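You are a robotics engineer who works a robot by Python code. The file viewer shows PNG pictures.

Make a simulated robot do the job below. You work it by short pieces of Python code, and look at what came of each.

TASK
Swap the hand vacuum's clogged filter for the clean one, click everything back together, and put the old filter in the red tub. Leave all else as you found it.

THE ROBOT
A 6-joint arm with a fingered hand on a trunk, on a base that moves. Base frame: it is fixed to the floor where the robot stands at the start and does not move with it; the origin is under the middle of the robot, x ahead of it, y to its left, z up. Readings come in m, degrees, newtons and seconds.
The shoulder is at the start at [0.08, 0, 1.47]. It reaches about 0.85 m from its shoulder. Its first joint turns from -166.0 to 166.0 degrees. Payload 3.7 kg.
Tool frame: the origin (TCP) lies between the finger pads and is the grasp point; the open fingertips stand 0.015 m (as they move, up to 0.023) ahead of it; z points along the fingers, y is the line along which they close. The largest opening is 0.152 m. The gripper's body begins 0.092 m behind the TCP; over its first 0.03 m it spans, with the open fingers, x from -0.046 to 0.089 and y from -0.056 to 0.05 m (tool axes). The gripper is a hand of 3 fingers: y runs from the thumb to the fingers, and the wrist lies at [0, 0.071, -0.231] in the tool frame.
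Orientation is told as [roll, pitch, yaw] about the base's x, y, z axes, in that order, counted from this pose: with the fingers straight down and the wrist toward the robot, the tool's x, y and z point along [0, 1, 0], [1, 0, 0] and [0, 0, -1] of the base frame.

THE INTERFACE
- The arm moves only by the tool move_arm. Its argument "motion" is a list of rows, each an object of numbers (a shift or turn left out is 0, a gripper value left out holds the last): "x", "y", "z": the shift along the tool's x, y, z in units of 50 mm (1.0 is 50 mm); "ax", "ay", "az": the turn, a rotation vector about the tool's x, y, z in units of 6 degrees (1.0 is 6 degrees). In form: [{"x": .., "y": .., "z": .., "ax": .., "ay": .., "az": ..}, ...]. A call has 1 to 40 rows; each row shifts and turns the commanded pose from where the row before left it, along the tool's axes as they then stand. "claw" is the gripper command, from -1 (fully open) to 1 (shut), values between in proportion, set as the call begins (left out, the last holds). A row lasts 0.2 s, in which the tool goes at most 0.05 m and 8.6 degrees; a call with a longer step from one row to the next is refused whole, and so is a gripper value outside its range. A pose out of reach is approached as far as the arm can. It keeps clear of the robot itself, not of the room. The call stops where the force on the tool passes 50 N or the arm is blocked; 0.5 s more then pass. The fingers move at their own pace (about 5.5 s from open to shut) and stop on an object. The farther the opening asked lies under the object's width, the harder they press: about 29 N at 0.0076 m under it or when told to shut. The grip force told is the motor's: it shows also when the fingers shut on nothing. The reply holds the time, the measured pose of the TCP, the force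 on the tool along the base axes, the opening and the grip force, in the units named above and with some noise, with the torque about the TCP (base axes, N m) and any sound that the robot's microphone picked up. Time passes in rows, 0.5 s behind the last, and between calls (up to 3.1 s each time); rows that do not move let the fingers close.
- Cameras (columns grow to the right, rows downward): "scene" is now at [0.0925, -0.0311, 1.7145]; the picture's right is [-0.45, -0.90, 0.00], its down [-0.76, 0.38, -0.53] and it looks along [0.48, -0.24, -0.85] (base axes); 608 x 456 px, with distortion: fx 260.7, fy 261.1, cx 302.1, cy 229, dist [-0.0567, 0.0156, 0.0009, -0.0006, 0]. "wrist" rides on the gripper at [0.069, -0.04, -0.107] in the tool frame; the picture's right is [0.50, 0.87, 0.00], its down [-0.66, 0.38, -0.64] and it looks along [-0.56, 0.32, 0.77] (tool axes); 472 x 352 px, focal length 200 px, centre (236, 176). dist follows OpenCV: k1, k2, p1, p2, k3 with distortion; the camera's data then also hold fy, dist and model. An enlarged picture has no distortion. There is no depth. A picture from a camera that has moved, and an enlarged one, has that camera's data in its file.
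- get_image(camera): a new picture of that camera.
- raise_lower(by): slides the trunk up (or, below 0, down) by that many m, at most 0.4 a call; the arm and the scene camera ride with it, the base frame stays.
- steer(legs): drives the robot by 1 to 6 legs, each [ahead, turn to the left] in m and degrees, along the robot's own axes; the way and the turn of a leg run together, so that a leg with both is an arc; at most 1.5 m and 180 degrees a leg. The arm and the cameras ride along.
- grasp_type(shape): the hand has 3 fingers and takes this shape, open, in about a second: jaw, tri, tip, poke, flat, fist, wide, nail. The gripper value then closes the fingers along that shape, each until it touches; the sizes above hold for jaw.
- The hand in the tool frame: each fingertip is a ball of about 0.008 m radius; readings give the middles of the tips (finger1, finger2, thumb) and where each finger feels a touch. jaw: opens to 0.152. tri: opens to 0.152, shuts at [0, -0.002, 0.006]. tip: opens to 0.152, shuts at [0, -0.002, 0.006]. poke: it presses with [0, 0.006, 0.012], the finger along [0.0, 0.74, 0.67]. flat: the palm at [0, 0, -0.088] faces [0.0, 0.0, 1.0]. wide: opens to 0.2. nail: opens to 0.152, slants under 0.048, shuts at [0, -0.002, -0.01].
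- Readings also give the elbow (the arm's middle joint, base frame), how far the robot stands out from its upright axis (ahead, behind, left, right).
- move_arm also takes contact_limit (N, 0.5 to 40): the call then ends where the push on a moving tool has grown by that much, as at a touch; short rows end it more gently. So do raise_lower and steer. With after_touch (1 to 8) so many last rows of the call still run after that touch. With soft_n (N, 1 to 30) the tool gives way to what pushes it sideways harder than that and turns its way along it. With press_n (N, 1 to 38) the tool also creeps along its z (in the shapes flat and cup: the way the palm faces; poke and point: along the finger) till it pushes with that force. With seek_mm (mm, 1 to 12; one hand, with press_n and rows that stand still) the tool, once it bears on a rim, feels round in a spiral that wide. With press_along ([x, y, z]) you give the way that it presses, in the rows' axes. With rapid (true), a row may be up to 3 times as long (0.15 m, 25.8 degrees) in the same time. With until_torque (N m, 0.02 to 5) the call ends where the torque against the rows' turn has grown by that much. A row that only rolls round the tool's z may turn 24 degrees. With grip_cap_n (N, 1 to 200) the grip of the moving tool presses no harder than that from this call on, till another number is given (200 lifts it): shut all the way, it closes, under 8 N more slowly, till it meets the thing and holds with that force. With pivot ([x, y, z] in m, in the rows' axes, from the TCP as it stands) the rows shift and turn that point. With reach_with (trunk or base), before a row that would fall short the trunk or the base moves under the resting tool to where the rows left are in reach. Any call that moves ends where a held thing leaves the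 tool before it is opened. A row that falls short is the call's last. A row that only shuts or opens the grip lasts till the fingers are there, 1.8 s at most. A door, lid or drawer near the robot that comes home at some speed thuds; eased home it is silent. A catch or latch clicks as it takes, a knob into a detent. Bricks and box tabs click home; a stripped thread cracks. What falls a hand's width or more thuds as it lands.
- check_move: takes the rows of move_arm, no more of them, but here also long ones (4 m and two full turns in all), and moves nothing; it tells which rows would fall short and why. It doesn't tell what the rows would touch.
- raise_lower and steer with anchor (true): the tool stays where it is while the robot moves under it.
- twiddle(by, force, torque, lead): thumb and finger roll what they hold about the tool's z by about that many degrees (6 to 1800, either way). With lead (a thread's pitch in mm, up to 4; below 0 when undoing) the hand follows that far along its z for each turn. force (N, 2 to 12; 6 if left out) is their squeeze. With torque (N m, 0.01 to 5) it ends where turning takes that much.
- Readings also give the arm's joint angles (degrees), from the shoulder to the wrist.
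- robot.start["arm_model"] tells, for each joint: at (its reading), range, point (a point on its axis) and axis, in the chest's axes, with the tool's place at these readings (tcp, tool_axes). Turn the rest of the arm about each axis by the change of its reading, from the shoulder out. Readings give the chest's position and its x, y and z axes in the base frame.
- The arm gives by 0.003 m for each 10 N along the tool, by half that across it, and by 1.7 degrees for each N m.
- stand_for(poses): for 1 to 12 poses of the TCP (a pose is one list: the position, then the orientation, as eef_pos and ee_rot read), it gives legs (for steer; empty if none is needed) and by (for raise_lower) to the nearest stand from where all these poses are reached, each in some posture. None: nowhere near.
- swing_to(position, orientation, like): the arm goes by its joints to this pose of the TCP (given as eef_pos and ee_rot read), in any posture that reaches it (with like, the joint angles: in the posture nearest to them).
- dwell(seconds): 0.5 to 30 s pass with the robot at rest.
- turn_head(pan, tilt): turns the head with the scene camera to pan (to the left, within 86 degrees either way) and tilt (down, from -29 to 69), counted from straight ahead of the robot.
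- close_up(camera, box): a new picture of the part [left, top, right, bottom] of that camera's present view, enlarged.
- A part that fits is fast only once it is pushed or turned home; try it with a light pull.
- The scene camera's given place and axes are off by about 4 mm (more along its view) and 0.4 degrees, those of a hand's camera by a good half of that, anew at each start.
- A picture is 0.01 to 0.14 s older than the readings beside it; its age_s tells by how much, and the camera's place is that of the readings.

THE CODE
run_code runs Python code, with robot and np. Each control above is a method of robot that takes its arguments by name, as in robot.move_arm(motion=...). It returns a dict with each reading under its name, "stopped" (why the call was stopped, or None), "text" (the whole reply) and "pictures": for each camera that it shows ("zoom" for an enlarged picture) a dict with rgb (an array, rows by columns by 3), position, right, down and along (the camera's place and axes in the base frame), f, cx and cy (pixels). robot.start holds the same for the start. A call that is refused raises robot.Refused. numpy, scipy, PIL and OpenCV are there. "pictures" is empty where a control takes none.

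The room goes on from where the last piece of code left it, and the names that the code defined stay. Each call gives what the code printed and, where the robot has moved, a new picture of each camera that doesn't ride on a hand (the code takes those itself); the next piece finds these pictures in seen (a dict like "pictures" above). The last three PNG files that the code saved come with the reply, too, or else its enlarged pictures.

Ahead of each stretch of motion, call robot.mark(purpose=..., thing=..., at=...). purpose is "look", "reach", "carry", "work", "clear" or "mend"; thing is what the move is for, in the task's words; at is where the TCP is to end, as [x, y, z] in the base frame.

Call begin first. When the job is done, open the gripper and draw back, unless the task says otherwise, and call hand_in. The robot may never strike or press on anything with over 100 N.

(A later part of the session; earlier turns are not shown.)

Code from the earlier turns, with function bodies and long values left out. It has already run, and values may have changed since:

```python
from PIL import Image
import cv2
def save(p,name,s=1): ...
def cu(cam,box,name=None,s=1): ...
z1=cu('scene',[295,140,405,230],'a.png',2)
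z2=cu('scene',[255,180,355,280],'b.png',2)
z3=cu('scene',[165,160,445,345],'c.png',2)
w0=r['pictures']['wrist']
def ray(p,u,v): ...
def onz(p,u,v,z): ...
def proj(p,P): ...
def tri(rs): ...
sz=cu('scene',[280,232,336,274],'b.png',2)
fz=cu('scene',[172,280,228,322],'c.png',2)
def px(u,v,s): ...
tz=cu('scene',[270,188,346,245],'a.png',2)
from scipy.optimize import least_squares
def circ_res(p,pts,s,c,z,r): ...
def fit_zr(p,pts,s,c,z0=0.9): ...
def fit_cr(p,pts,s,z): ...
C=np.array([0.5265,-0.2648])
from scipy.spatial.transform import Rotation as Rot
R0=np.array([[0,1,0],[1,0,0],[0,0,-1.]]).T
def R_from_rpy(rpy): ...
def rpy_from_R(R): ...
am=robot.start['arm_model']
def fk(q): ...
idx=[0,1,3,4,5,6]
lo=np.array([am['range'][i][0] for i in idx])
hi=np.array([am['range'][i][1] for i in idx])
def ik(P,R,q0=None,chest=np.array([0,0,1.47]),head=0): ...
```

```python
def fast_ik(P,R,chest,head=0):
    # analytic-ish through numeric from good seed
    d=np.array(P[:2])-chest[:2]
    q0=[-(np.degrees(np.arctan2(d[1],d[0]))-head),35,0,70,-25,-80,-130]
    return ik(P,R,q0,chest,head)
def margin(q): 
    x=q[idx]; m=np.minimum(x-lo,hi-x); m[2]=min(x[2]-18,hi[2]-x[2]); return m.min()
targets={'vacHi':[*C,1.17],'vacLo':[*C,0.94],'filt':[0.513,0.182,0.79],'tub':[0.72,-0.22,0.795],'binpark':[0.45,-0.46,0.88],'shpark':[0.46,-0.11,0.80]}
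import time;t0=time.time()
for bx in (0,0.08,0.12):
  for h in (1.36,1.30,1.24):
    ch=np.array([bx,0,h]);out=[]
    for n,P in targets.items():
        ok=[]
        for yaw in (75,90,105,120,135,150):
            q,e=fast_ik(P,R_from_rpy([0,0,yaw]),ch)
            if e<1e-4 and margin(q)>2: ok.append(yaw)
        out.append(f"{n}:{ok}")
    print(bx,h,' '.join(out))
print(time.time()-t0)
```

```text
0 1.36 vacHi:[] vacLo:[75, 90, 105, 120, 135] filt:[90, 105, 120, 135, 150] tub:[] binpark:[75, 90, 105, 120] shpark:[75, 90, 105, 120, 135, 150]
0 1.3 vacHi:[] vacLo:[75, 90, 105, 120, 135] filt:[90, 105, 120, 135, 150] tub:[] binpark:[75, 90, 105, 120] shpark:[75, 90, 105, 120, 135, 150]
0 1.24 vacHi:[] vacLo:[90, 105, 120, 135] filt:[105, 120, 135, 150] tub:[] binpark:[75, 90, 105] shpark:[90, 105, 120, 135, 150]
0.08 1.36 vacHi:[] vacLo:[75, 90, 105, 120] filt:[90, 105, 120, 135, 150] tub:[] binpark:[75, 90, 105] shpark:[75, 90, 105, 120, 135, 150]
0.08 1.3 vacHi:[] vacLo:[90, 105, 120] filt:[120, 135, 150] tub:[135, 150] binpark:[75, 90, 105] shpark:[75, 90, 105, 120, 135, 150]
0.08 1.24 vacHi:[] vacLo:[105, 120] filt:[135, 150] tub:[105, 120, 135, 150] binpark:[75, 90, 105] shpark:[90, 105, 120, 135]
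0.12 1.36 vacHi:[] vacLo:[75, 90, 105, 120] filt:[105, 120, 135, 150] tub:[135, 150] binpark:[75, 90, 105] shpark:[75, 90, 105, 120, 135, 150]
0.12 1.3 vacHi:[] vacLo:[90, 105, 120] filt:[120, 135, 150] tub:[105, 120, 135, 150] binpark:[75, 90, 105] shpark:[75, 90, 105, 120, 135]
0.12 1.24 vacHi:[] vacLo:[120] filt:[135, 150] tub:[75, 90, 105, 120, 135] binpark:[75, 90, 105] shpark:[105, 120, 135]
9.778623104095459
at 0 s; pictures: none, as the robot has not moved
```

```python
locs={'vac':C,'filt':[0.513,0.182],'tub':[0.72,-0.22],'binpark':[0.45,-0.47],'shpark':[0.46,-0.11]}
for bx in (0,0.08):
  print('bx',bx)
  for n,P in locs.items():
    out=[]
    for yaw in (60,75,90,105,120,135):
        ok=[]
        for dz in np.arange(-0.70,-0.1,0.02):
            q,e=fast_ik([*P,1.47+dz],R_from_rpy([0,0,yaw]),np.array([bx,0,1.47]))
            if e<1e-4 and margin(q)>1: ok.append(round(dz,2))
        out.append(f"{yaw}:{(float(min(ok)),float(max(ok))) if ok else None}")
    print(n,' '.join(out))
```

```text
bx 0
vac 60:(-0.52, -0.36) 75:(-0.56, -0.3) 90:(-0.58, -0.26) 105:(-0.6, -0.22) 120:(-0.62, -0.2) 135:(-0.62, -0.22)
filt 60:(-0.52, -0.52) 75:(-0.54, -0.52) 90:(-0.56, -0.5) 105:(-0.58, -0.46) 120:(-0.6, -0.4) 135:(-0.62, -0.34)
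tub 60:None 75:None 90:None 105:None 120:None 135:None
binpark 60:(-0.42, -0.12) 75:(-0.46, -0.12) 90:(-0.48, -0.12) 105:(-0.5, -0.12) 120:(-0.52, -0.38) 135:None
shpark 60:(-0.66, -0.52) 75:(-0.68, -0.48) 90:(-0.7, -0.42) 105:(-0.7, -0.38) 120:(-0.7, -0.34) 135:(-0.7, -0.32)
bx 0.08
vac 60:(-0.62, -0.42) 75:(-0.64, -0.36) 90:(-0.66, -0.32) 105:(-0.68, -0.3) 120:(-0.68, -0.28) 135:(-0.7, -0.44)
filt 60:(-0.62, -0.6) 75:(-0.62, -0.58) 90:(-0.64, -0.56) 105:(-0.66, -0.52) 120:(-0.68, -0.46) 135:(-0.7, -0.42)
tub 60:None 75:(-0.32, -0.14) 90:(-0.4, -0.12) 105:(-0.44, -0.12) 120:(-0.48, -0.12) 135:(-0.5, -0.12)
binpark 60:(-0.52, -0.2) 75:(-0.56, -0.14) 90:(-0.58, -0.12) 105:(-0.58, -0.12) 120:None 135:None
shpark 60:(-0.7, -0.54) 75:(-0.7, -0.5) 90:(-0.7, -0.44) 105:(-0.7, -0.4) 120:(-0.7, -0.38) 135:(-0.7, -0.36)
at 0 s; pictures: none, as the robot has not moved
```

```python
robot.mark(purpose='reach',thing="hand vacuum's dust bin",at=[0.526,-0.265,1.035])
r=robot.steer(legs=[[0.09,0]])
print(r['text']); last=r
```

```text
t: 1.8
eef_pos: [0.4177, 0.0089, 0.7984]
ee_rot: [-0.1, 0.1, 0.0]
ft_force: [-0.3, 0.6, 1.1]
moment: [-0.01, -0.02, 0.01]
gripper_width: 0.1517
grasp_force: 0.0
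shape: jaw
fingertips: [[0.0737, 0.0417, 0.0061], [-0.0728, 0.0422, 0.0056], [0.0, -0.0839, 0.0066]]
joint angles: [-1.7, 7.4, 0.0, 66.3, 1.2, -113.7, 1.8]
elbow: [0.2463, 0.0052, 1.1385]
trunk travel left (down, up): [-0.83, 0.01]
robot x, y, heading: [0.0884, -0.0018, 0.2]
stands out: [0.451, 0.268, 0.304, 0.304]
chest position: [0.0888, 0.0002, 1.469]
chest axes: [[1.0, 0.0019, 0.001], [-0.0019, 1.0, 0.0], [-0.001, 0.0, 1.0]]
head pan, tilt: [-26.5, 57.8]
at 2 s; pictures: scene
```

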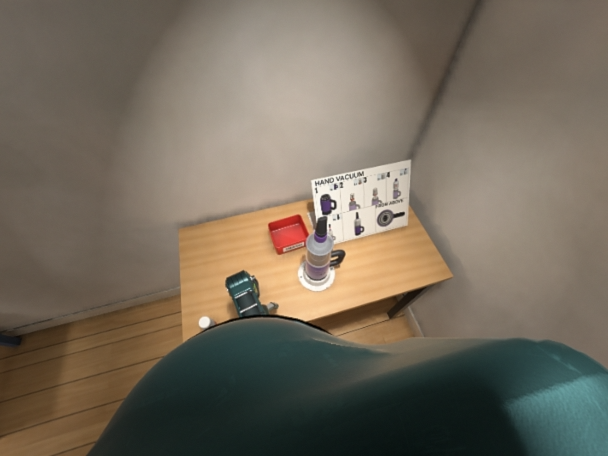

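```python
s2=cu('scene',[262,205,382,295],'a.png',2)
s3=cu('scene',[300,155,420,245],'b.png',2)
def chest(): return np.array(last['chest position'])
def cur(): return np.array(last['eef_pos']),R_from_rpy(last['ee_rot'])
def Y(yaw): return R_from_rpy([0,0,yaw])
def fkw(q):
    p,R,pts=fk(q); return p+chest(),R,pts+chest()
def rows_from(poses,start):
    P,R=start;rows=[]
    for p,r in poses:
        d=R.T@(np.array(p)-P)/0.05; a=np.degrees(Rot.from_matrix(R.T@r).as_rotvec())/6
        rows.append(dict(x=float(d[0]),y=float(d[1]),z=float(d[2]),ax=float(a[0]),ay=float(a[1]),az=float(a[2])))
        P,R=np.array(p),r
    return rows
def resample(dense,vmax=0.035,amax=7.5,ease=True):
    # dense: list of poses; returns poses with bounded steps and soft ends
    c=[0]
    for (p0,r0),(p1,r1) in zip(dense[:-1],dense[1:]):
        c.append(c[-1]+max(np.linalg.norm(np.array(p1)-p0)/vmax,np.degrees(Rot.from_matrix(r0.T@r1).magnitude())/amax,1e-9))
    c=np.array(c);L=c[-1]
    n=int(np.ceil(L))+(1 if ease and L>1 else 0);w=np.ones(max(n,1))
    if ease and n>2: w[0]=w[-1]=.5
    s=np.cumsum(w)/w.sum()*L;out=[]
    for si in s:
        k=min(np.searchsorted(c,si,side='left'),len(c)-1);k=max(k,1);t=np.clip((si-c[k-1])/(c[k]-c[k-1]),0,1)
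        (p0,r0),(p1,r1)=dense[k-1],dense[k]
        out.append((np.array(p0)*(1-t)+np.array(p1)*t,r0@Rot.from_rotvec(Rot.from_matrix(r0.T@r1).as_rotvec()*t).as_matrix()))
    return out
def claw(w): return float(np.clip(1-2*w/0.152,-1,1))
qs=np.array(last['joint angles'])
YAW=110
qh,e=fast_ik([*C,1.15],Y(YAW),chest());print(qh.round(1),e)
q1,e=fast_ik([0.61,-0.06,1.15],Y(135),chest());print(q1.round(1),e)
dense=[fkw((1-t)**2*qs+2*t*(1-t)*q1+t*t*qh)[:2] for t in np.linspace(0,1,200)]
ps=resample(dense)
for p,R in ps: print(p.round(3),rpy_from_R(R).round(0),'dist axis',np.linalg.norm(p[:2]-C).round(3))
print(robot.check_move(motion=rows_from(ps,cur()))['text'])
```

```text
[  30.8   30.4    0.   112.7  -25.4 -108.3 -156.4] 5.10967911176846e-13
[   1.5   30.8    0.   111.9  -27.9 -109.1 -153.8] 2.7694185422305923e-13
[0.43  0.013 0.803] [ 2. -2.  3.] dist axis 0.294
[0.455 0.019 0.815] [ 4. -5.  9.] dist axis 0.292
[0.477 0.024 0.829] [ 6. -9. 14.] dist axis 0.293
[0.498 0.029 0.844] [  8. -13.  20.] dist axis 0.295
[0.517 0.032 0.861] [  8. -16.  27.] dist axis 0.297
[0.534 0.035 0.878] [  8. -19.  33.] dist axis 0.3
[0.549 0.036 0.897] [  7. -22.  40.] dist axis 0.302
[0.562 0.035 0.916] [  6. -25.  48.] dist axis 0.302
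[0.574 0.033 0.935] [  4. -26.  56.] dist axis 0.301
[0.583 0.028 0.955] [  1. -27.  64.] dist axis 0.298
[0.591 0.02  0.974] [ -1. -27.  72.] dist axis 0.292
[0.597 0.01  0.995] [ -4. -26.  80.] dist axis 0.284
[ 0.602 -0.004  1.015] [ -6. -24.  88.] dist axis 0.271
[ 0.605 -0.023  1.036] [ -8. -22.  95.] dist axis 0.255
[ 0.605 -0.046  1.057] [ -8. -18. 102.] dist axis 0.233
[ 0.603 -0.073  1.078] [ -8. -14. 107.] dist axis 0.206
[ 0.599 -0.102  1.096] [ -7. -10. 111.] dist axis 0.178
[ 0.591 -0.132  1.112] [ -5.  -7. 114.] dist axis 0.148
[ 0.582 -0.162  1.126] [ -4.  -4. 115.] dist axis 0.117
[ 0.569 -0.192  1.137] [ -2.  -2. 115.] dist axis 0.085
[ 0.554 -0.222  1.145] [ -1.  -1. 114.] dist axis 0.051
[ 0.536 -0.251  1.149] [ -0.  -0. 112.] dist axis 0.017
[ 0.527 -0.265  1.15 ] [  0.  -0. 110.] dist axis 0.0
every row is in reach
fingertips at the last pose, as now bent (base frame): [[0.446, -0.25, 1.143], [0.583, -0.2, 1.143], [0.558, -0.343, 1.143]]
at 2 s; pictures: scene, a.png, b.png
```

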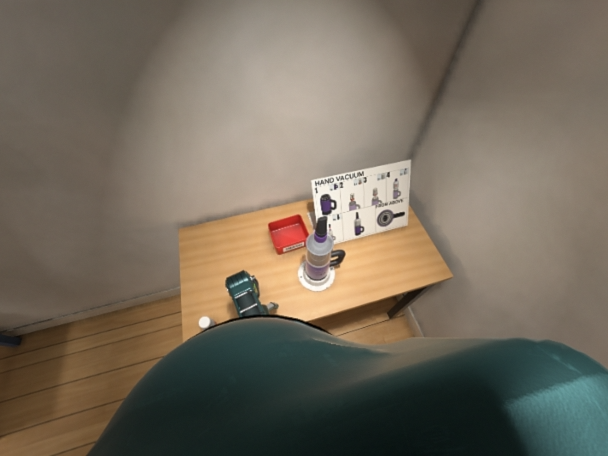

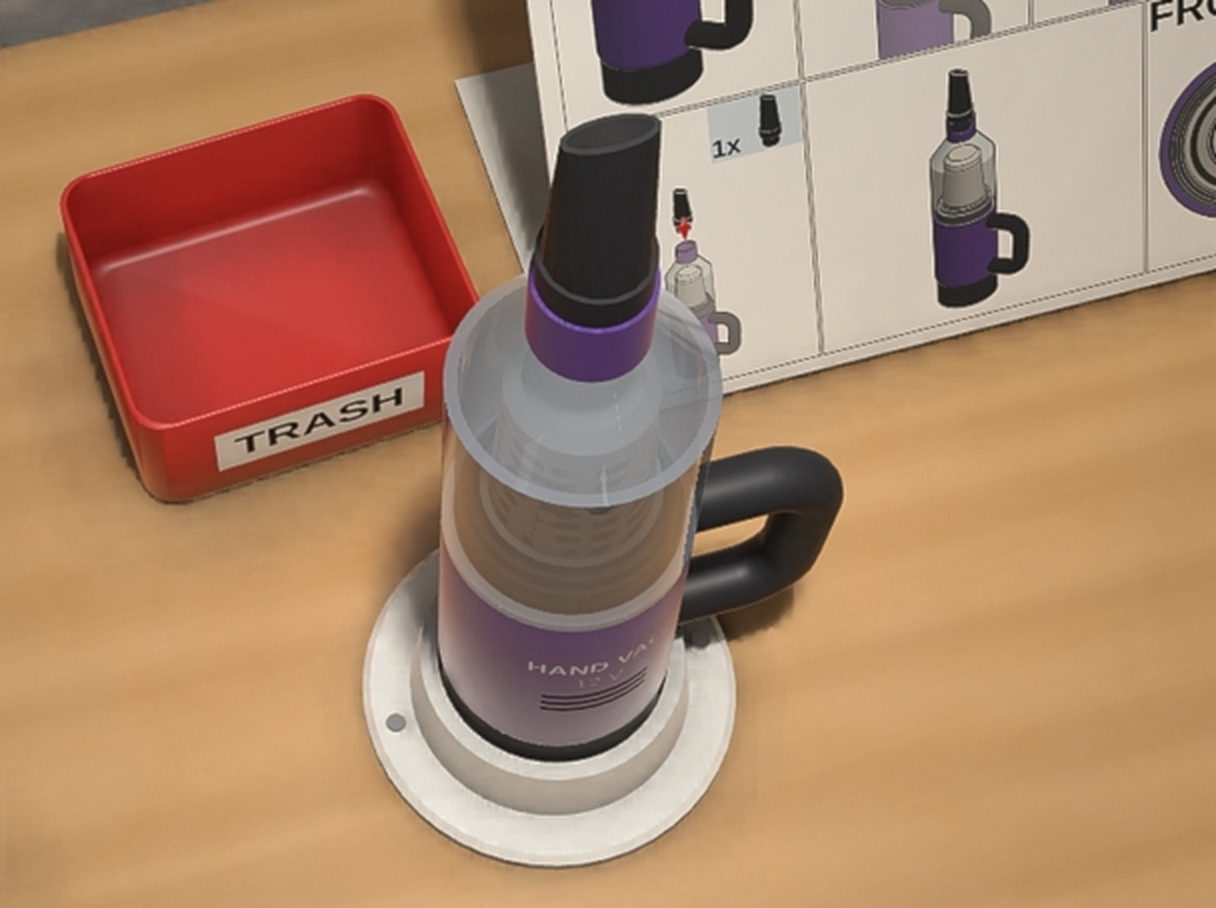

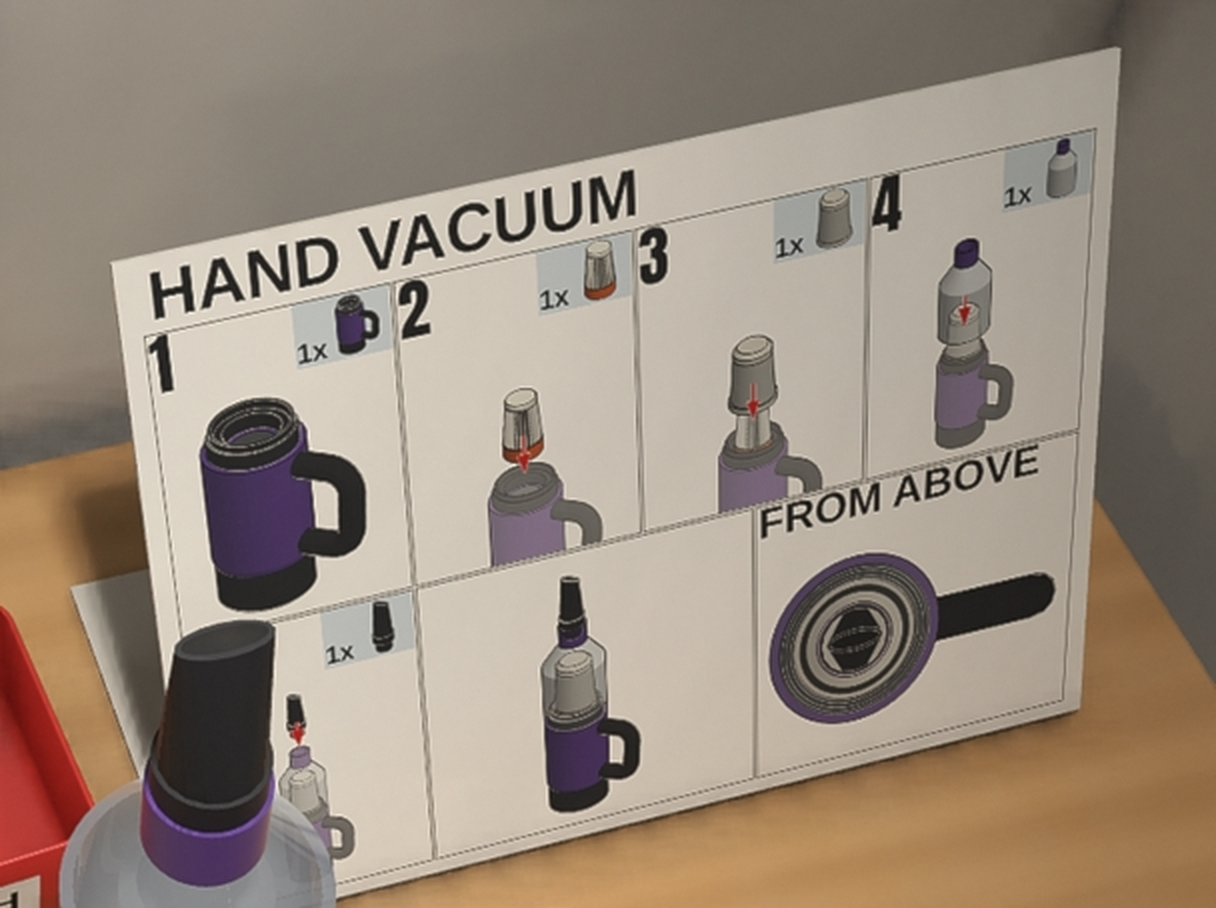

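```python
print('card TL',tri([ray(z1,*px(102,261,2)),ray(s3,*px(111,263,2))]))
print('card TR',tri([ray(z1,*px(1074,62,2)),ray(s3,*px(1119,47,2))]))
print('card BR',tri([ray(z1,*px(1054,716,2)),ray(s3,*px(1080,709,2))]))
print('card foot',onz(s2,*px(455,81,2),0.724))
print('screw',tri([ray(sz,*px(242,576,2)),ray(s2,*px(396,722,2))]))
print('nozzle',tri([ray(tz,*px(595,124,2)),ray(s2,*px(610,135,2))]))
print('flange',fit_cr(s2,[(363,690),(736,690),(555,864),(430,820),(680,818)],2,0.727))
ZT=0.722
CUP=np.array([0.562,0.0145]);FIL=np.array([0.513,0.182])
def cyl_d(P,c,r,z0,z1):
    dr=np.linalg.norm(P[:,:2]-c,axis=1)-r;dz=np.maximum(z0-P[:,2],P[:,2]-z1)
    return np.where((dr<0)&(dz<0),np.maximum(dr,dz),np.hypot(np.maximum(dr,0),np.maximum(dz,0)))
def hand_spheres(ws=(0.152,0.075)):
    S=[]
    for w in ws:
        rt=w/2+0.008
        for a in (30,150,270):
            u=np.array([np.cos(np.radians(a)),np.sin(np.radians(a))])
            S+= [[*(u*rt),0.012 if w<0.14 else 0.006,0.009],[*(u*(max(rt,0.05))),-0.025,0.013],[*(u*(max(rt,.05)+0.04)/2),-0.06,0.016]]
    S+=[[0,0,-0.11,0.056],[0.069,-0.04,-0.115,0.028],[0,0.02,-0.16,0.055],[0,0.071,-0.231,0.06]]
    return np.array(S)
OB={'cup':(CUP,0.046,ZT,0.84),'fil':(FIL,0.025,ZT,0.80),'body':(C,0.046,ZT,0.99),'noz':(C,0.021,ZT,1.116)}
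def clear(p,R,S,OB):
    W=p+S[:,:3]@R.T
    return {k:float((cyl_d(W,*o)-S[:,3]).min()) for k,o in OB.items()}
S_both=hand_spheres();S_cl=hand_spheres((0.075,))
T=np.linspace(0,1,30)
def bez(x,T):
    a=np.zeros(7);b=np.zeros(7);a[idx]=x[:6];b[idx]=x[6:]
    return [(1-t)**3*qs+3*t*(1-t)**2*a+3*t*t*(1-t)*b+t**3*qh for t in T]
def cost(x):
    Q=bez(x,T);F=[fkw(q)[:2] for q in Q];res=[]
    for (p0,r0),(p1,r1) in zip(F[:-1],F[1:]):
        res+=list(p1-p0)+list(0.15*Rot.from_matrix(r0.T@r1).as_rotvec())
    for t,q,(p,R) in zip(T,Q,F):
        c=clear(p,R,S_both if t<0.7 else S_cl,OB)
        res+=[3*max(0,0.04-c['cup']),3*max(0,0.04-c['fil']),3*max(0,0.04-c['body']),3*max(0,(0.035 if t<0.8 else 0.02)-c['noz'])]
        res+=[0.02*max(0,-113.7-q[5]),0.02*max(0,-168-q[6])]
    return np.array(res)
qh,e=fast_ik([*C,1.155],Y(YAW),chest())
x0=np.r_[(qs*2/3+q1/3)[idx],q1[idx]]
so=least_squares(cost,x0,x_scale=10,max_nfev=40)
Q=bez(so.x,np.linspace(0,1,200));dense=[fkw(q)[:2] for q in Q]
ps=resample(dense)
for p,R in ps: print(p.round(3),rpy_from_R(R).round(0),{k:round(v,3) for k,v in clear(p,R,S_both,OB).items()})
print(np.min(Q,0).round(1),np.max(Q,0).round(1))
print(robot.check_move(motion=rows_from(ps,cur()))['text'])
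```

```text
card TL (array([ 0.76890262, -0.35854648,  0.98970374]), [0.0002879326107236268, 0.00028793261072354993])
card TR (array([ 0.6917541 , -0.76917228,  0.99127715]), [0.0004809240972968779, 0.0004809240972969235])
card BR (array([ 0.54487143, -0.74588357,  0.72788883]), [0.00046222504643487637, 0.0004622250464349334])
card foot [ 0.81109052 -0.3678609   0.724     ]
screw (array([ 0.53619121, -0.20131991,  0.73292528]), [0.0005036216827208889, 0.0005036216827208007])
nozzle (array([ 0.52205629, -0.26163862,  1.12314587]), [0.00023600325763376045, 0.00023600325763371827])
flange (array([ 0.5259, -0.2657,  0.0752]), np.float64(0.0001))
[0.42  0.004 0.801] [ 0. -2.  3.] {'cup': 0.064, 'fil': 0.083, 'body': 0.148, 'noz': 0.173}
[ 0.427 -0.007  0.812] [-0. -5. 10.] {'cup': 0.061, 'fil': 0.09, 'body': 0.14, 'noz': 0.165}
[ 0.435 -0.017  0.826] [-1. -8. 17.] {'cup': 0.055, 'fil': 0.099, 'body': 0.134, 'noz': 0.159}
[ 0.445 -0.025  0.842] [ -2. -10.  24.] {'cup': 0.047, 'fil': 0.11, 'body': 0.131, 'noz': 0.156}
[ 0.456 -0.033  0.861] [ -4. -11.  32.] {'cup': 0.042, 'fil': 0.123, 'body': 0.131, 'noz': 0.156}
[ 0.468 -0.041  0.881] [ -5. -12.  39.] {'cup': 0.046, 'fil': 0.138, 'body': 0.131, 'noz': 0.156}
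[ 0.481 -0.048  0.902] [ -6. -11.  47.] {'cup': 0.06, 'fil': 0.156, 'body': 0.12, 'noz': 0.143}
[ 0.495 -0.055  0.925] [ -7. -11.  54.] {'cup': 0.074, 'fil': 0.176, 'body': 0.105, 'noz': 0.13}
[ 0.51  -0.064  0.95 ] [-8. -9. 62.] {'cup': 0.094, 'fil': 0.2, 'body': 0.081, 'noz': 0.106}
[ 0.525 -0.073  0.976] [-8. -8. 69.] {'cup': 0.118, 'fil': 0.227, 'body': 0.058, 'noz': 0.083}
[ 0.54  -0.085  1.005] [-7. -6. 76.] {'cup': 0.146, 'fil': 0.259, 'body': 0.044, 'noz': 0.063}
[ 0.553 -0.099  1.034] [-6. -4. 83.] {'cup': 0.177, 'fil': 0.295, 'body': 0.041, 'noz': 0.048}
[ 0.564 -0.117  1.062] [-5. -3. 89.] {'cup': 0.209, 'fil': 0.333, 'body': 0.059, 'noz': 0.037}
[ 0.57  -0.138  1.089] [-3. -2. 95.] {'cup': 0.243, 'fil': 0.373, 'body': 0.083, 'noz': 0.031}
[ 0.571 -0.164  1.112] [ -2.  -1. 100.] {'cup': 0.275, 'fil': 0.413, 'body': 0.105, 'noz': 0.031}
[ 0.566 -0.192  1.132] [ -1.  -1. 104.] {'cup': 0.301, 'fil': 0.442, 'body': 0.121, 'noz': 0.028}
[ 0.555 -0.222  1.145] [ -0.  -0. 107.] {'cup': 0.32, 'fil': 0.466, 'body': 0.134, 'noz': 0.018}
[ 0.537 -0.251  1.153] [  0.  -0. 109.] {'cup': 0.337, 'fil': 0.486, 'body': 0.142, 'noz': 0.022}
[ 0.527 -0.265  1.155] [  0.  -0. 110.] {'cup': 0.344, 'fil': 0.495, 'body': 0.144, 'noz': 0.027}
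[  -1.7    0.6    0.    66.3  -39.6 -113.7 -156.8] [  30.8   31.2    0.   113.     1.2 -109.1    1.8]
every row is in reach
fingertips at the last pose, as now bent (base frame): [[0.445, -0.25, 1.148], [0.582, -0.199, 1.149], [0.557, -0.343, 1.148]]
at 2 s; pictures: scene
```

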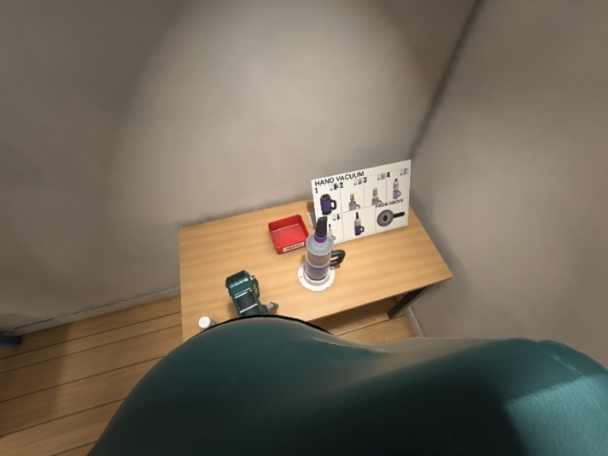

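```python
n=len(ps)
ps2=[(p+np.array([0,0,0.009*(i+1)/n]),R) for i,(p,R) in enumerate(ps)]
ps2[-1]=(np.array([*C,1.164]),Y(YAW))
def brief(r):
    print({k:r[k] for k in r if k not in('text','pictures','chest axes','stands out','head pan, tilt','elbow','robot x, y, heading')})
def run(ps,start=None,**kw):
    global last,cmd
    rows=rows_from(ps,start if start is not None else cur())
    r=robot.move_arm(motion=rows,**kw);last=r;cmd=ps[-1]
    brief(r);return r
def wpic(name=None,s=2.5):
    p=robot.get_image(camera='wrist')['pictures']['wrist']
    if name: save(p,name,s)
    return p
ck=robot.check_move(motion=rows_from(ps2,cur()))['text'];print(ck)
if ck.startswith('every row'):
    robot.mark(purpose='reach',thing="hand vacuum's dust bin",at=[0.526,-0.265,1.035])
    r=run(ps2,claw=claw(0.075))
    w1=wpic('a.png')
```

```text
every row is in reach
fingertips at the last pose, as now bent (base frame): [[0.445, -0.25, 1.157], [0.582, -0.2, 1.158], [0.557, -0.343, 1.157]]
{'stopped': None, 't': 6.1, 'eef_pos': [0.5282, -0.2629, 1.164], 'ee_rot': [-0.1, -0.1, 110.2], 'ft_force': [0.5, -0.8, 0.4], 'moment': [0.06, 0.0, 0.01], 'gripper_width': 0.0729, 'grasp_force': 0.0, 'shape': 'jaw', 'fingertips': [[0.0388, 0.0223, 0.0058], [-0.0394, 0.0225, 0.006], [0.0004, -0.0446, 0.0071]], 'joint angles': [30.8, 32.1, 0.0, 113.4, -25.6, -110.5, -157.4], "joints allow a turn about the tool's z of": [20.0, -20.0], 'trunk travel left (down, up)': [-0.83, 0.01], 'chest position': [0.0907, -0.0, 1.4688]}
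at 6 s; pictures: scene, a.png
```

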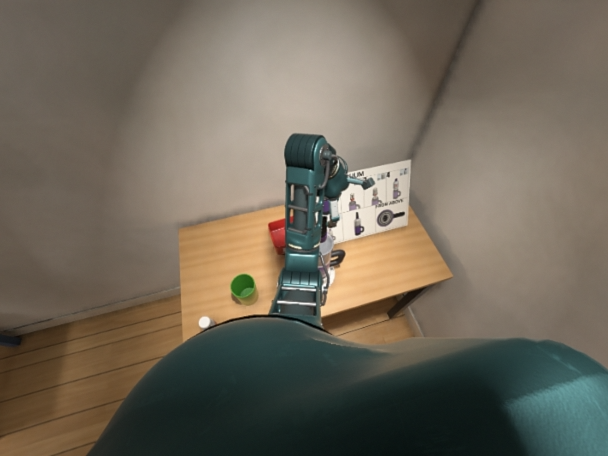

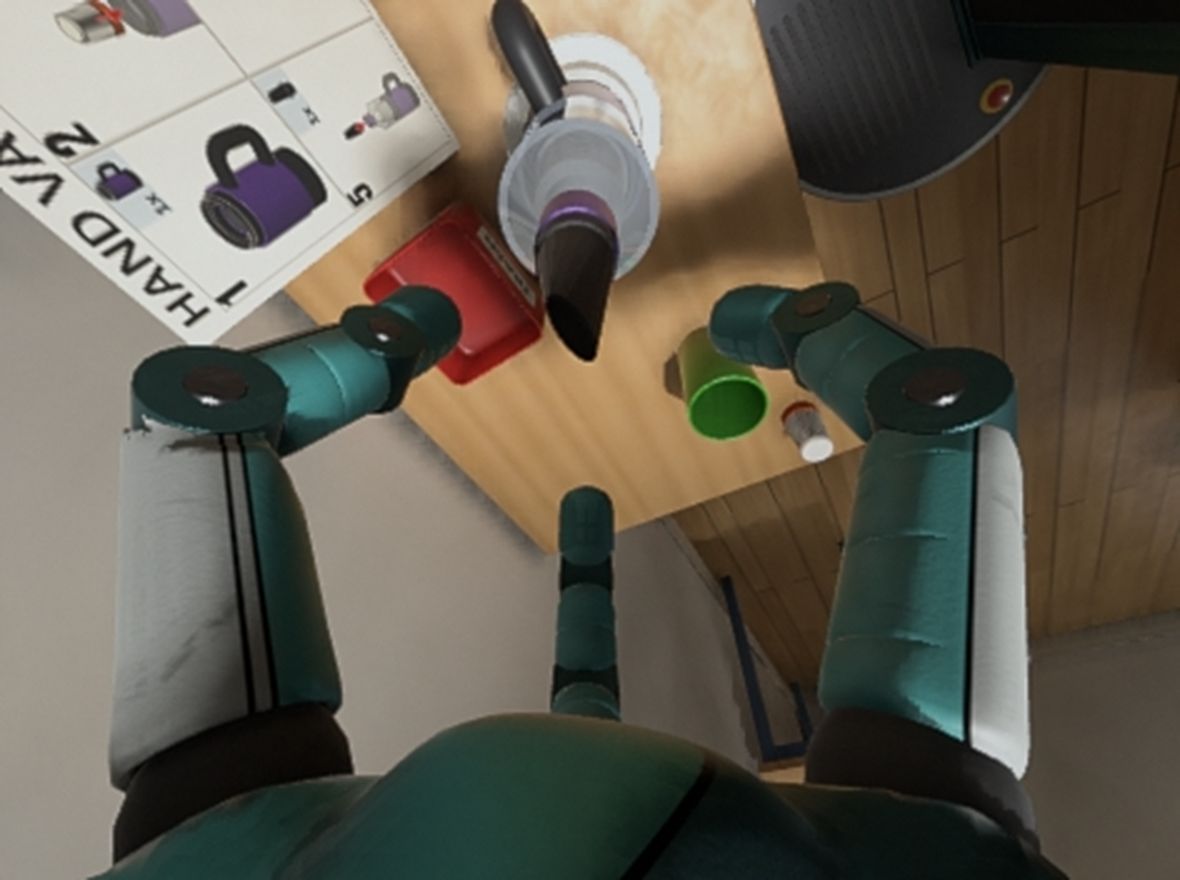

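```python
wa=cu('wrist',[132,5,332,155],'a.png',2.5)
wb=cu('wrist',[256,125,352,197],'b.png',2.5)
sc=cu('scene',[255,125,415,245],'c.png',2)
```

```text
at 6 s; pictures: a.png, b.png, c.png
```

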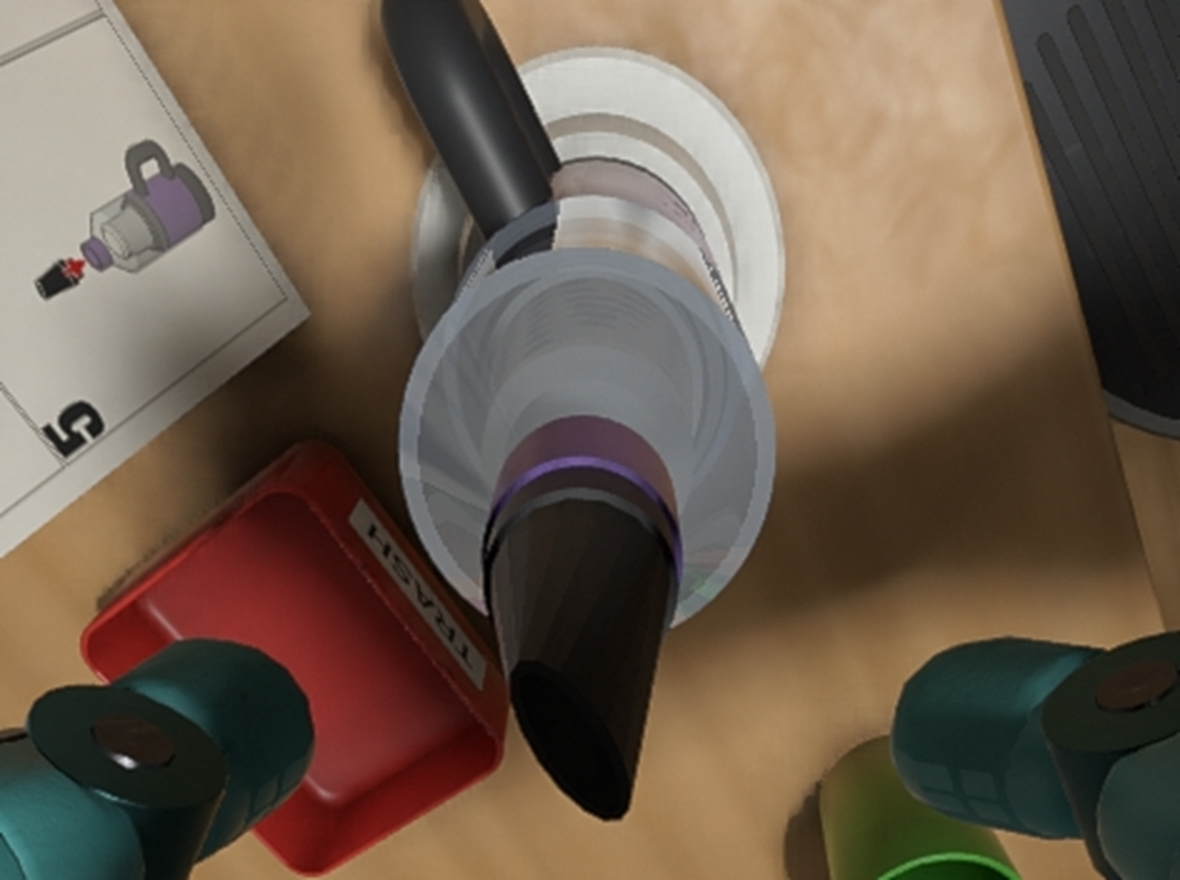

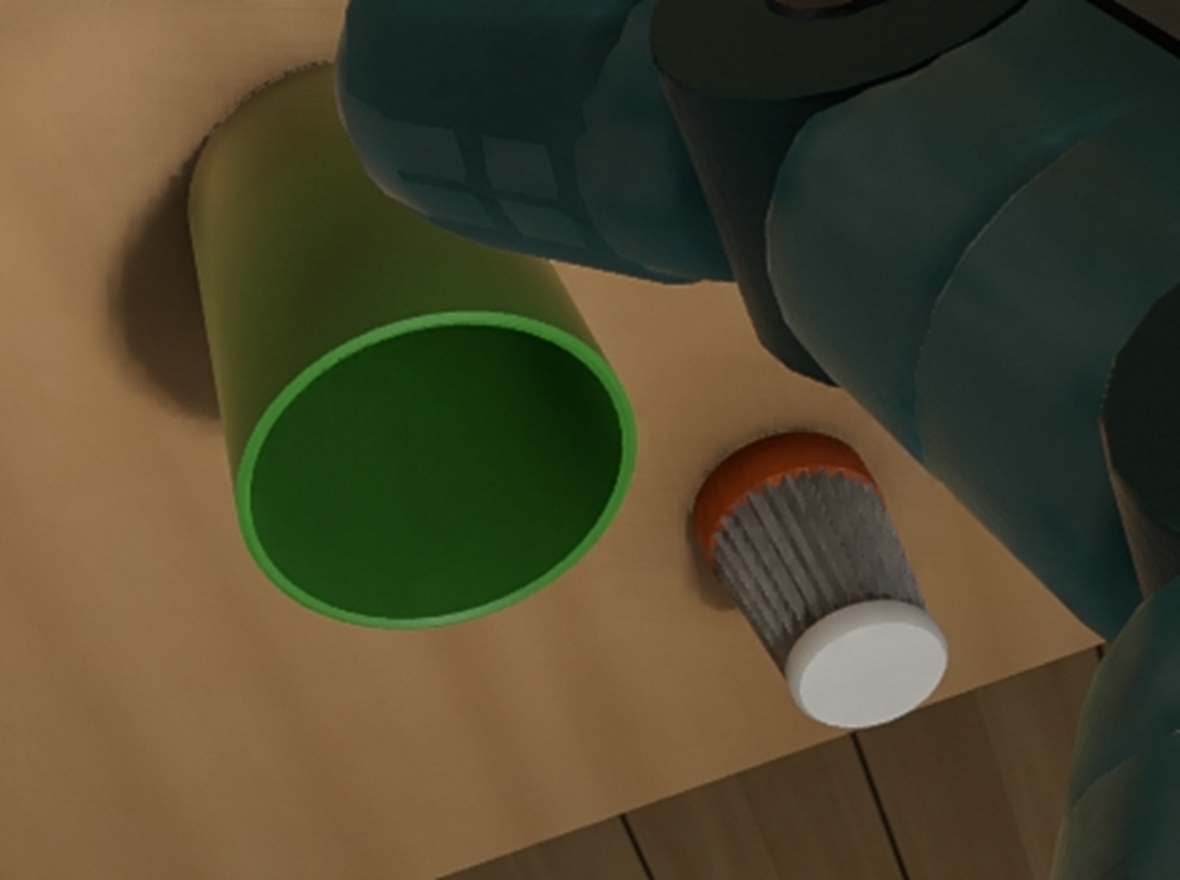

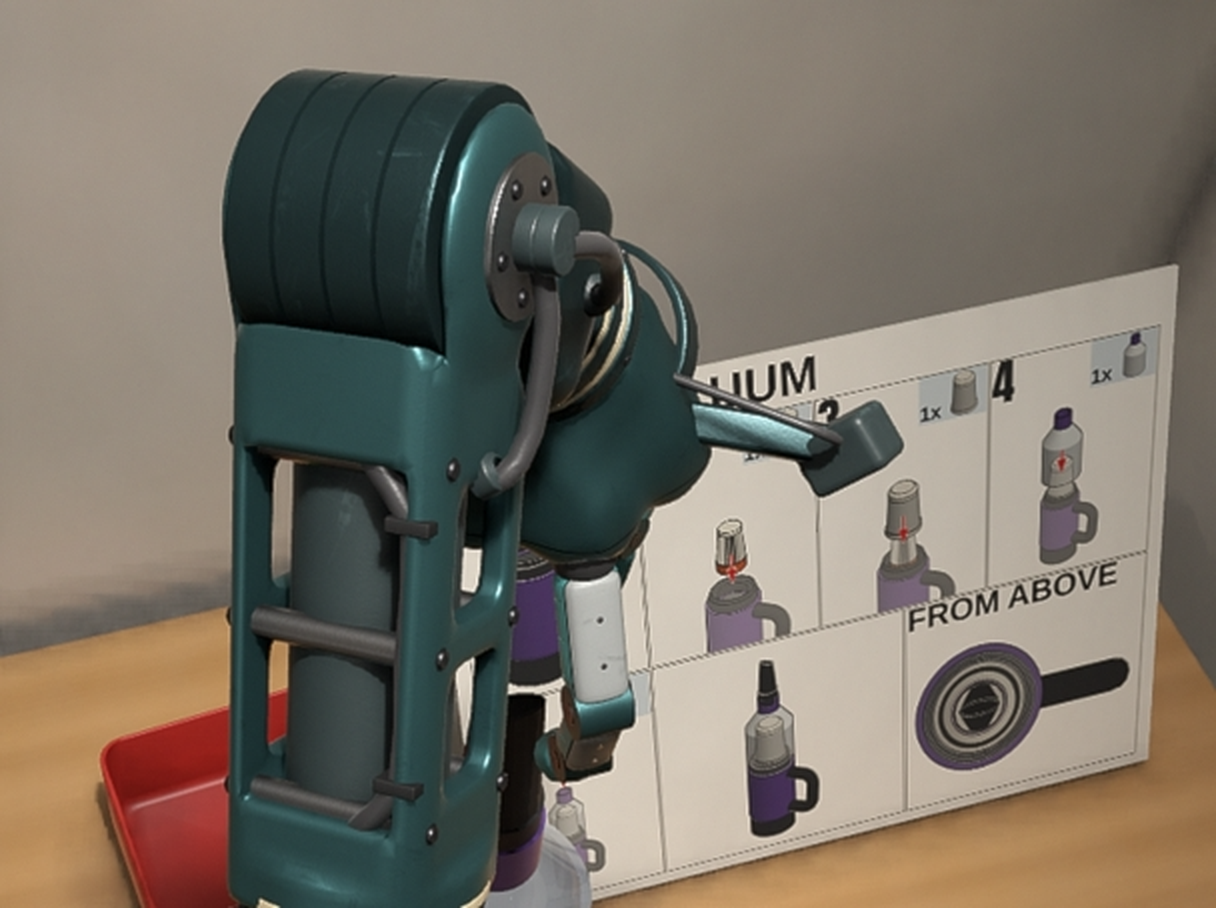

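```python
print('nozzle',tri([ray(tz,*px(595,124,2)),ray(s2,*px(610,135,2)),ray(wa,*px(570,740,2.5))]))
print('filter top',tri([ray(fz,*px(548,405,2)),ray(wb,*px(870,674,2.5))]))
print('cup top',tri([ray(z3,*px(305,504,2)),ray(wb,*px(436,470,2.5))]))
print('card BL',onz(wa,*px(310,315,2.5),0.726))
obs={
'flange':[(sz,2,[(178,510),(947,520),(565,861),(290,750),(840,745),(230,350)]),(s2,2,[(363,690),(736,690),(555,864),(430,820),(680,818)]),(wa,2.5,[(412,262),(786,262),(600,46),(725,104),(770,355),(432,168)])],
'shoulder':[(tz,2,[(377,550),(797,550),(590,726),(450,680)]),(s2,2,[(444,385),(723,390),(583,507)]),(wa,2.5,[(399,448),(775,452),(590,248),(720,307),(455,305),(720,595),(450,586)])],
'neckb':[(tz,2,[(492,455),(685,455),(590,532)]),(wa,2.5,[(585,415),(520,443),(650,445)])],
'neckt':[(tz,2,[(491,368),(690,368),(590,444)]),(wa,2.5,[(583,456),(682,560),(500,500)])],
'binb':[(sz,2,[(572,329),(330,200),(815,190),(450,303)]),(wa,2.5,[(595,196),(680,228),(510,226)])]}
names=list(obs)
def f(a):
    res=[]
    for i,k in enumerate(names):
        for p,s,pts in obs[k]: res+=list(circ_res(p,pts,s,a[:2],a[2+2*i],a[3+2*i]))
    return res
so=least_squares(f,[*C,.727,.075,.976,.045,1.011,.02,1.042,.02,.881,.045])
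print(so.x[:2].round(4),{k:so.x[2+2*i:4+2*i].round(4) for i,k in enumerate(names)},np.abs(so.fun).max())
for z in (0.97,0.976,0.982): print(z,fit_cr(wa,obs['shoulder'][2][2],2.5,z))
for z in (0.72,0.727,0.734): print(z,fit_cr(wa,obs['flange'][2][2],2.5,z))
for z in (1.11,1.115,1.12): print(onz(wa,*px(570,740,2.5),z))
```

```text
nozzle (array([ 0.53207917, -0.26641706,  1.11044232]), [0.0007006677946927482, 0.002441510724413502, 0.0031178771430848875])
filter top (array([0.52152219, 0.18579869, 0.78805147]), [0.004101694739075335, 0.004101694739075389])
cup top (array([0.56550899, 0.01712039, 0.83468656]), [0.003860946070685114, 0.003860946070685185])
card BL [ 0.63072394 -0.33196428  0.726     ]
[ 0.5321 -0.2662] {'flange': array([0.7133, 0.0752]), 'shoulder': array([0.9707, 0.0454]), 'neckb': array([1.0023, 0.0184]), 'neckt': array([1.0342, 0.0191]), 'binb': array([0.8638, 0.0424])} 0.0041405660544578254
0.97 (array([ 0.5357, -0.2638,  0.0455]), np.float64(0.0003))
0.976 (array([ 0.5345, -0.265 ,  0.0445]), np.float64(0.0003))
0.982 (array([ 0.5334, -0.2662,  0.0436]), np.float64(0.0003))
0.72 (array([ 0.5348, -0.2633,  0.0753]), np.float64(0.0003))
0.727 (array([ 0.5341, -0.2641,  0.0743]), np.float64(0.0003))
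0.734 (array([ 0.5334, -0.2649,  0.0734]), np.float64(0.0003))
[ 0.53541272 -0.26490272  1.11      ]
[ 0.53359129 -0.26676747  1.115     ]
[ 0.53176987 -0.26863221  1.12      ]
at 6 s; pictures: none, as the robot has not moved
```

```python
C=np.array([0.533,-0.2645])
def line(p1,R1=None,vmax=0.035,amax=7.5,start=None,ease=True):
    p0,r0=start if start is not None else cur()
    return resample([(p0,r0),(np.array(p1,float),r0 if R1 is None else R1)],vmax,amax,ease)
robot.mark(purpose='reach',thing="hand vacuum's dust bin",at=[*C,1.03])
r=run(line([*C,1.052],Y(YAW),vmax=0.03),claw=claw(0.06))
w2=wpic('a.png'); wa2=cu('wrist',[76,40,396,280],'b.png',2.5)
```

```text
{'stopped': None, 't': 7.6, 'eef_pos': [0.5326, -0.2653, 1.0505], 'ee_rot': [-0.1, -0.1, 110.2], 'ft_force': [0.1, -0.2, 0.8], 'moment': [0.02, -0.01, 0.01], 'gripper_width': 0.0589, 'grasp_force': 0.0, 'shape': 'jaw', 'fingertips': [[0.0331, 0.0188, 0.0056], [-0.0333, 0.0187, 0.0062], [-0.0002, -0.0384, 0.0071]], 'joint angles': [30.5, 21.3, 0.0, 102.7, -24.1, -91.1, -148.2], "joints allow a turn about the tool's z of": [50.0, -20.0], 'trunk travel left (down, up)': [-0.83, 0.01], 'chest position': [0.0904, -0.0001, 1.4688]}
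at 8 s; pictures: scene, a.png, b.png
```

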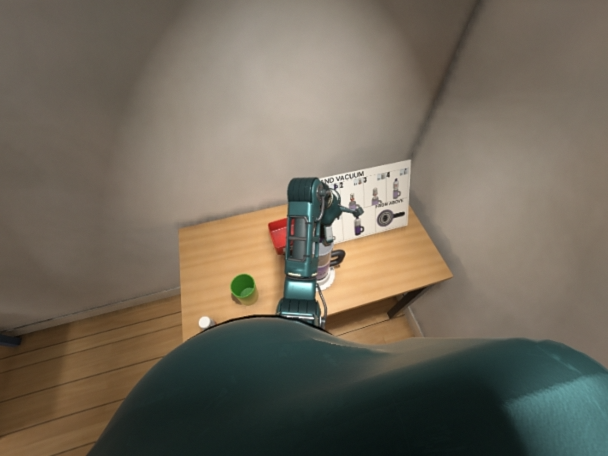

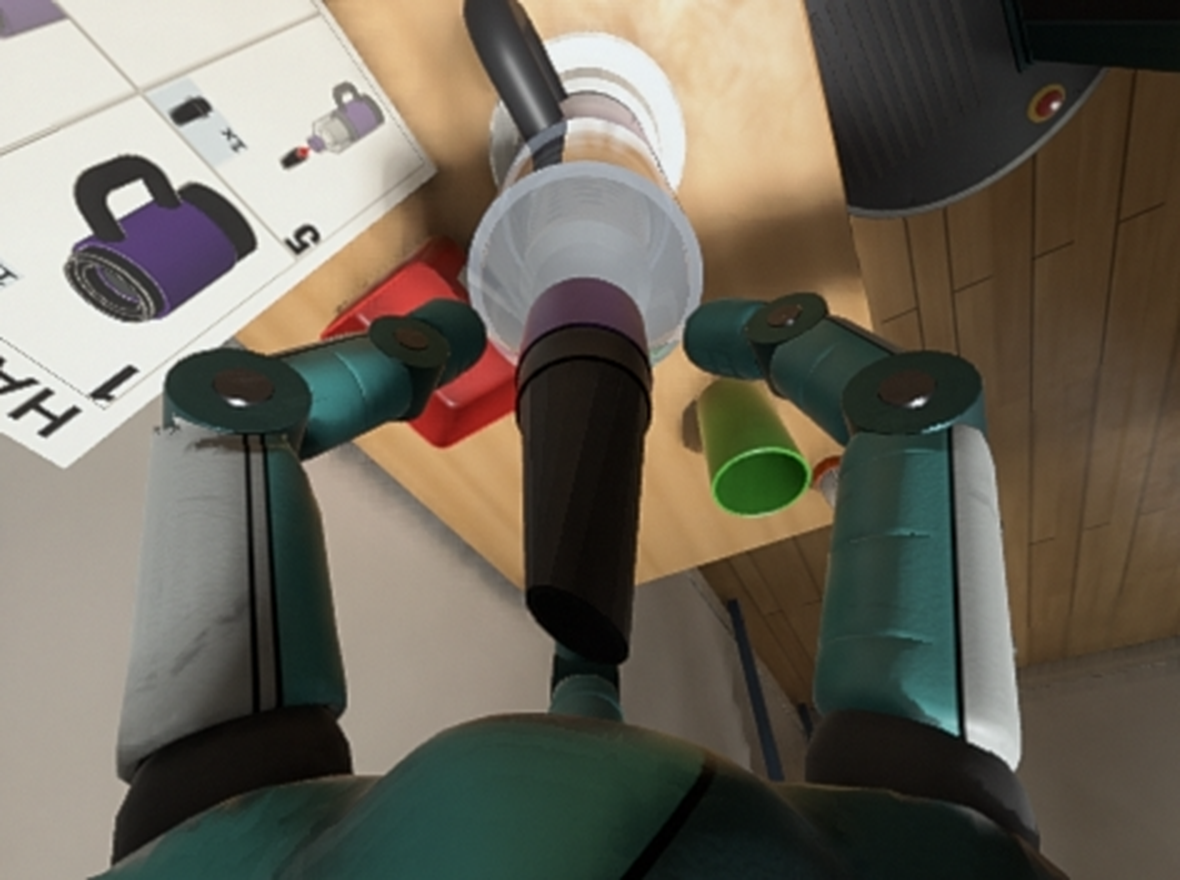

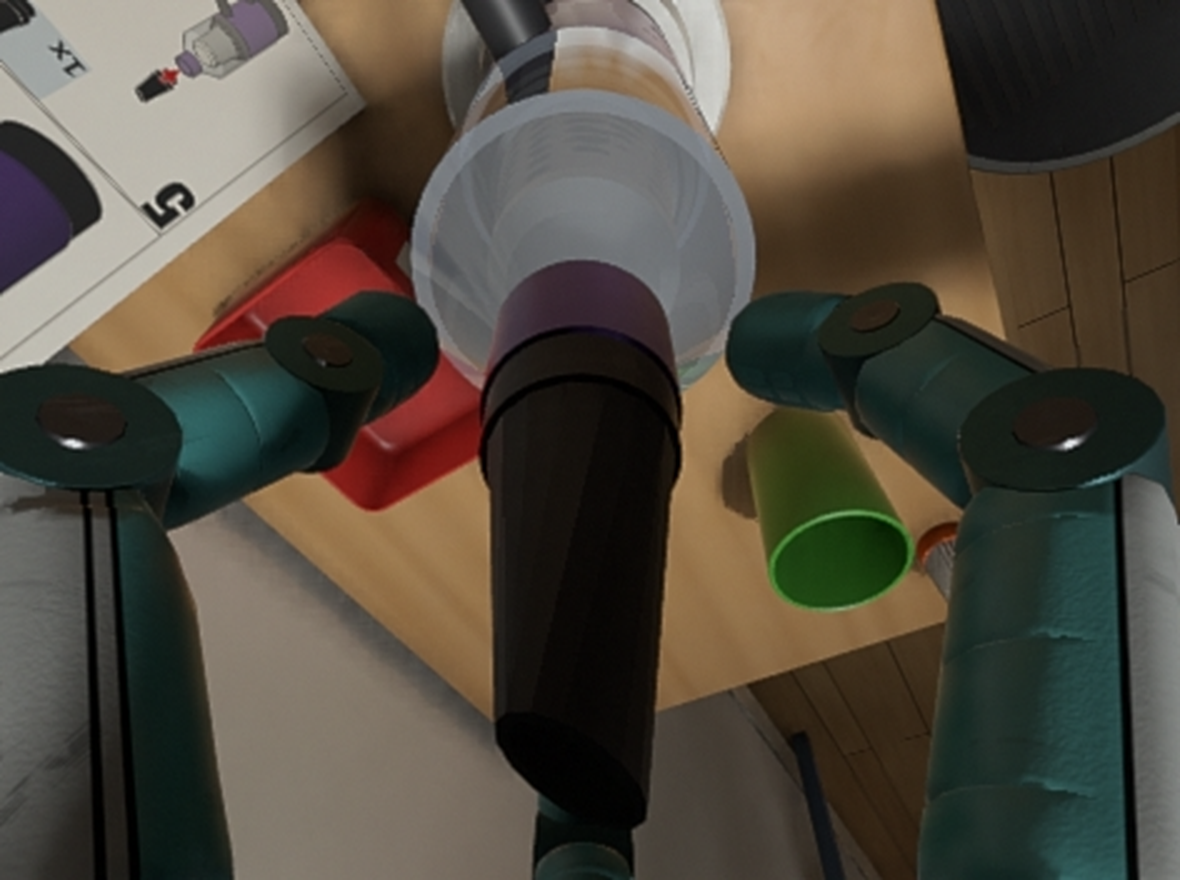

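```python
for i in range(3):
    g=robot.get_image(camera='wrist');print(g['pictures']['wrist']['position'],{k:g[k] for k in g if k!='pictures'})
print(w1['position'],wa['position'],w2['position'],wa2['position'])
print('nozzle',tri([ray(wa2,*px(572,769,2.5)),ray(wa,*px(570,740,2.5))]))
obs2={
'flange':[obs['flange'][2],(w2,2.5,[(490,145),(686,145),(590,32)])],
'shoulder':[obs['shoulder'][2],(wa2,2.5,[(411,250),(756,250),(585,89),(700,132),(470,130),(700,375)])],
'neckb':[obs['neckb'][1],(wa2,2.5,[(583,260),(520,285),(646,285)])],
'neckt':[obs['neckt'][1],(wa2,2.5,[(582,326),(500,364),(664,364)])],
'binb':[obs['binb'][1],(wa2,2.5,[(590,26),(660,48),(515,46)])]}
def f(a):
    res=[]
    for i,k in enumerate(names):
        for p,s,pts in obs2[k]: res+=list(circ_res(p,pts,s,a[:2],a[2+2*i],a[3+2*i]))
    return res
so=least_squares(f,[*C,.727,.075,.976,.045,1.011,.02,1.042,.02,.881,.045])
print(so.x[:2].round(4),{k:so.x[2+2*i:4+2*i].round(4) for i,k in enumerate(names)},np.abs(so.fun).max())
# fingertips overlay
p,R=cur()
im=np.array(Image.fromarray(wa2['rgb']).resize((1180,880),Image.LANCZOS))
for t in last['fingertips']:
    P=p+R@np.array(t);uv=(proj(wa2,P)[0]+.5)*2.5-.5;rad=0.008/((P-wa2['position'])@wa2['along'])*wa2['f']*2.5
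    cv2.circle(im,tuple(int(round(x)) for x in uv),int(rad),(255,255,0),1);print(uv,rad)
Image.fromarray(im).save('a.png')
```

```text
[ 0.4818 -0.3256  1.157 ] {'stopped': None, 'text': 'taken', 'taken': ''}
[ 0.4818 -0.3256  1.157 ] {'stopped': None, 'text': 'taken', 'taken': ''}
[ 0.4818 -0.3256  1.157 ] {'stopped': None, 'text': 'taken', 'taken': ''}
[ 0.4772 -0.3245  1.2698] [ 0.4772 -0.3245  1.2698] [ 0.4818 -0.3256  1.157 ] [ 0.4818 -0.3256  1.157 ]
nozzle (array([ 0.53488023, -0.2653788 ,  1.11135827]), [4.84289642997458e-05, 4.8428964299980115e-05])
[ 0.5354 -0.2635] {'flange': array([0.7186, 0.0756]), 'shoulder': array([0.9681, 0.0457]), 'neckb': array([1.0049, 0.0204]), 'neckt': array([1.0335, 0.0199]), 'binb': array([0.8669, 0.0454])} 0.0012148627497230863
[780.04280574 341.1848582 ] 47.143220622448496
[585.79330832 575.73948457] 36.23781319305555
[391.95217552 339.18656599] 46.67950335910586
at 8 s; pictures: a.png
```

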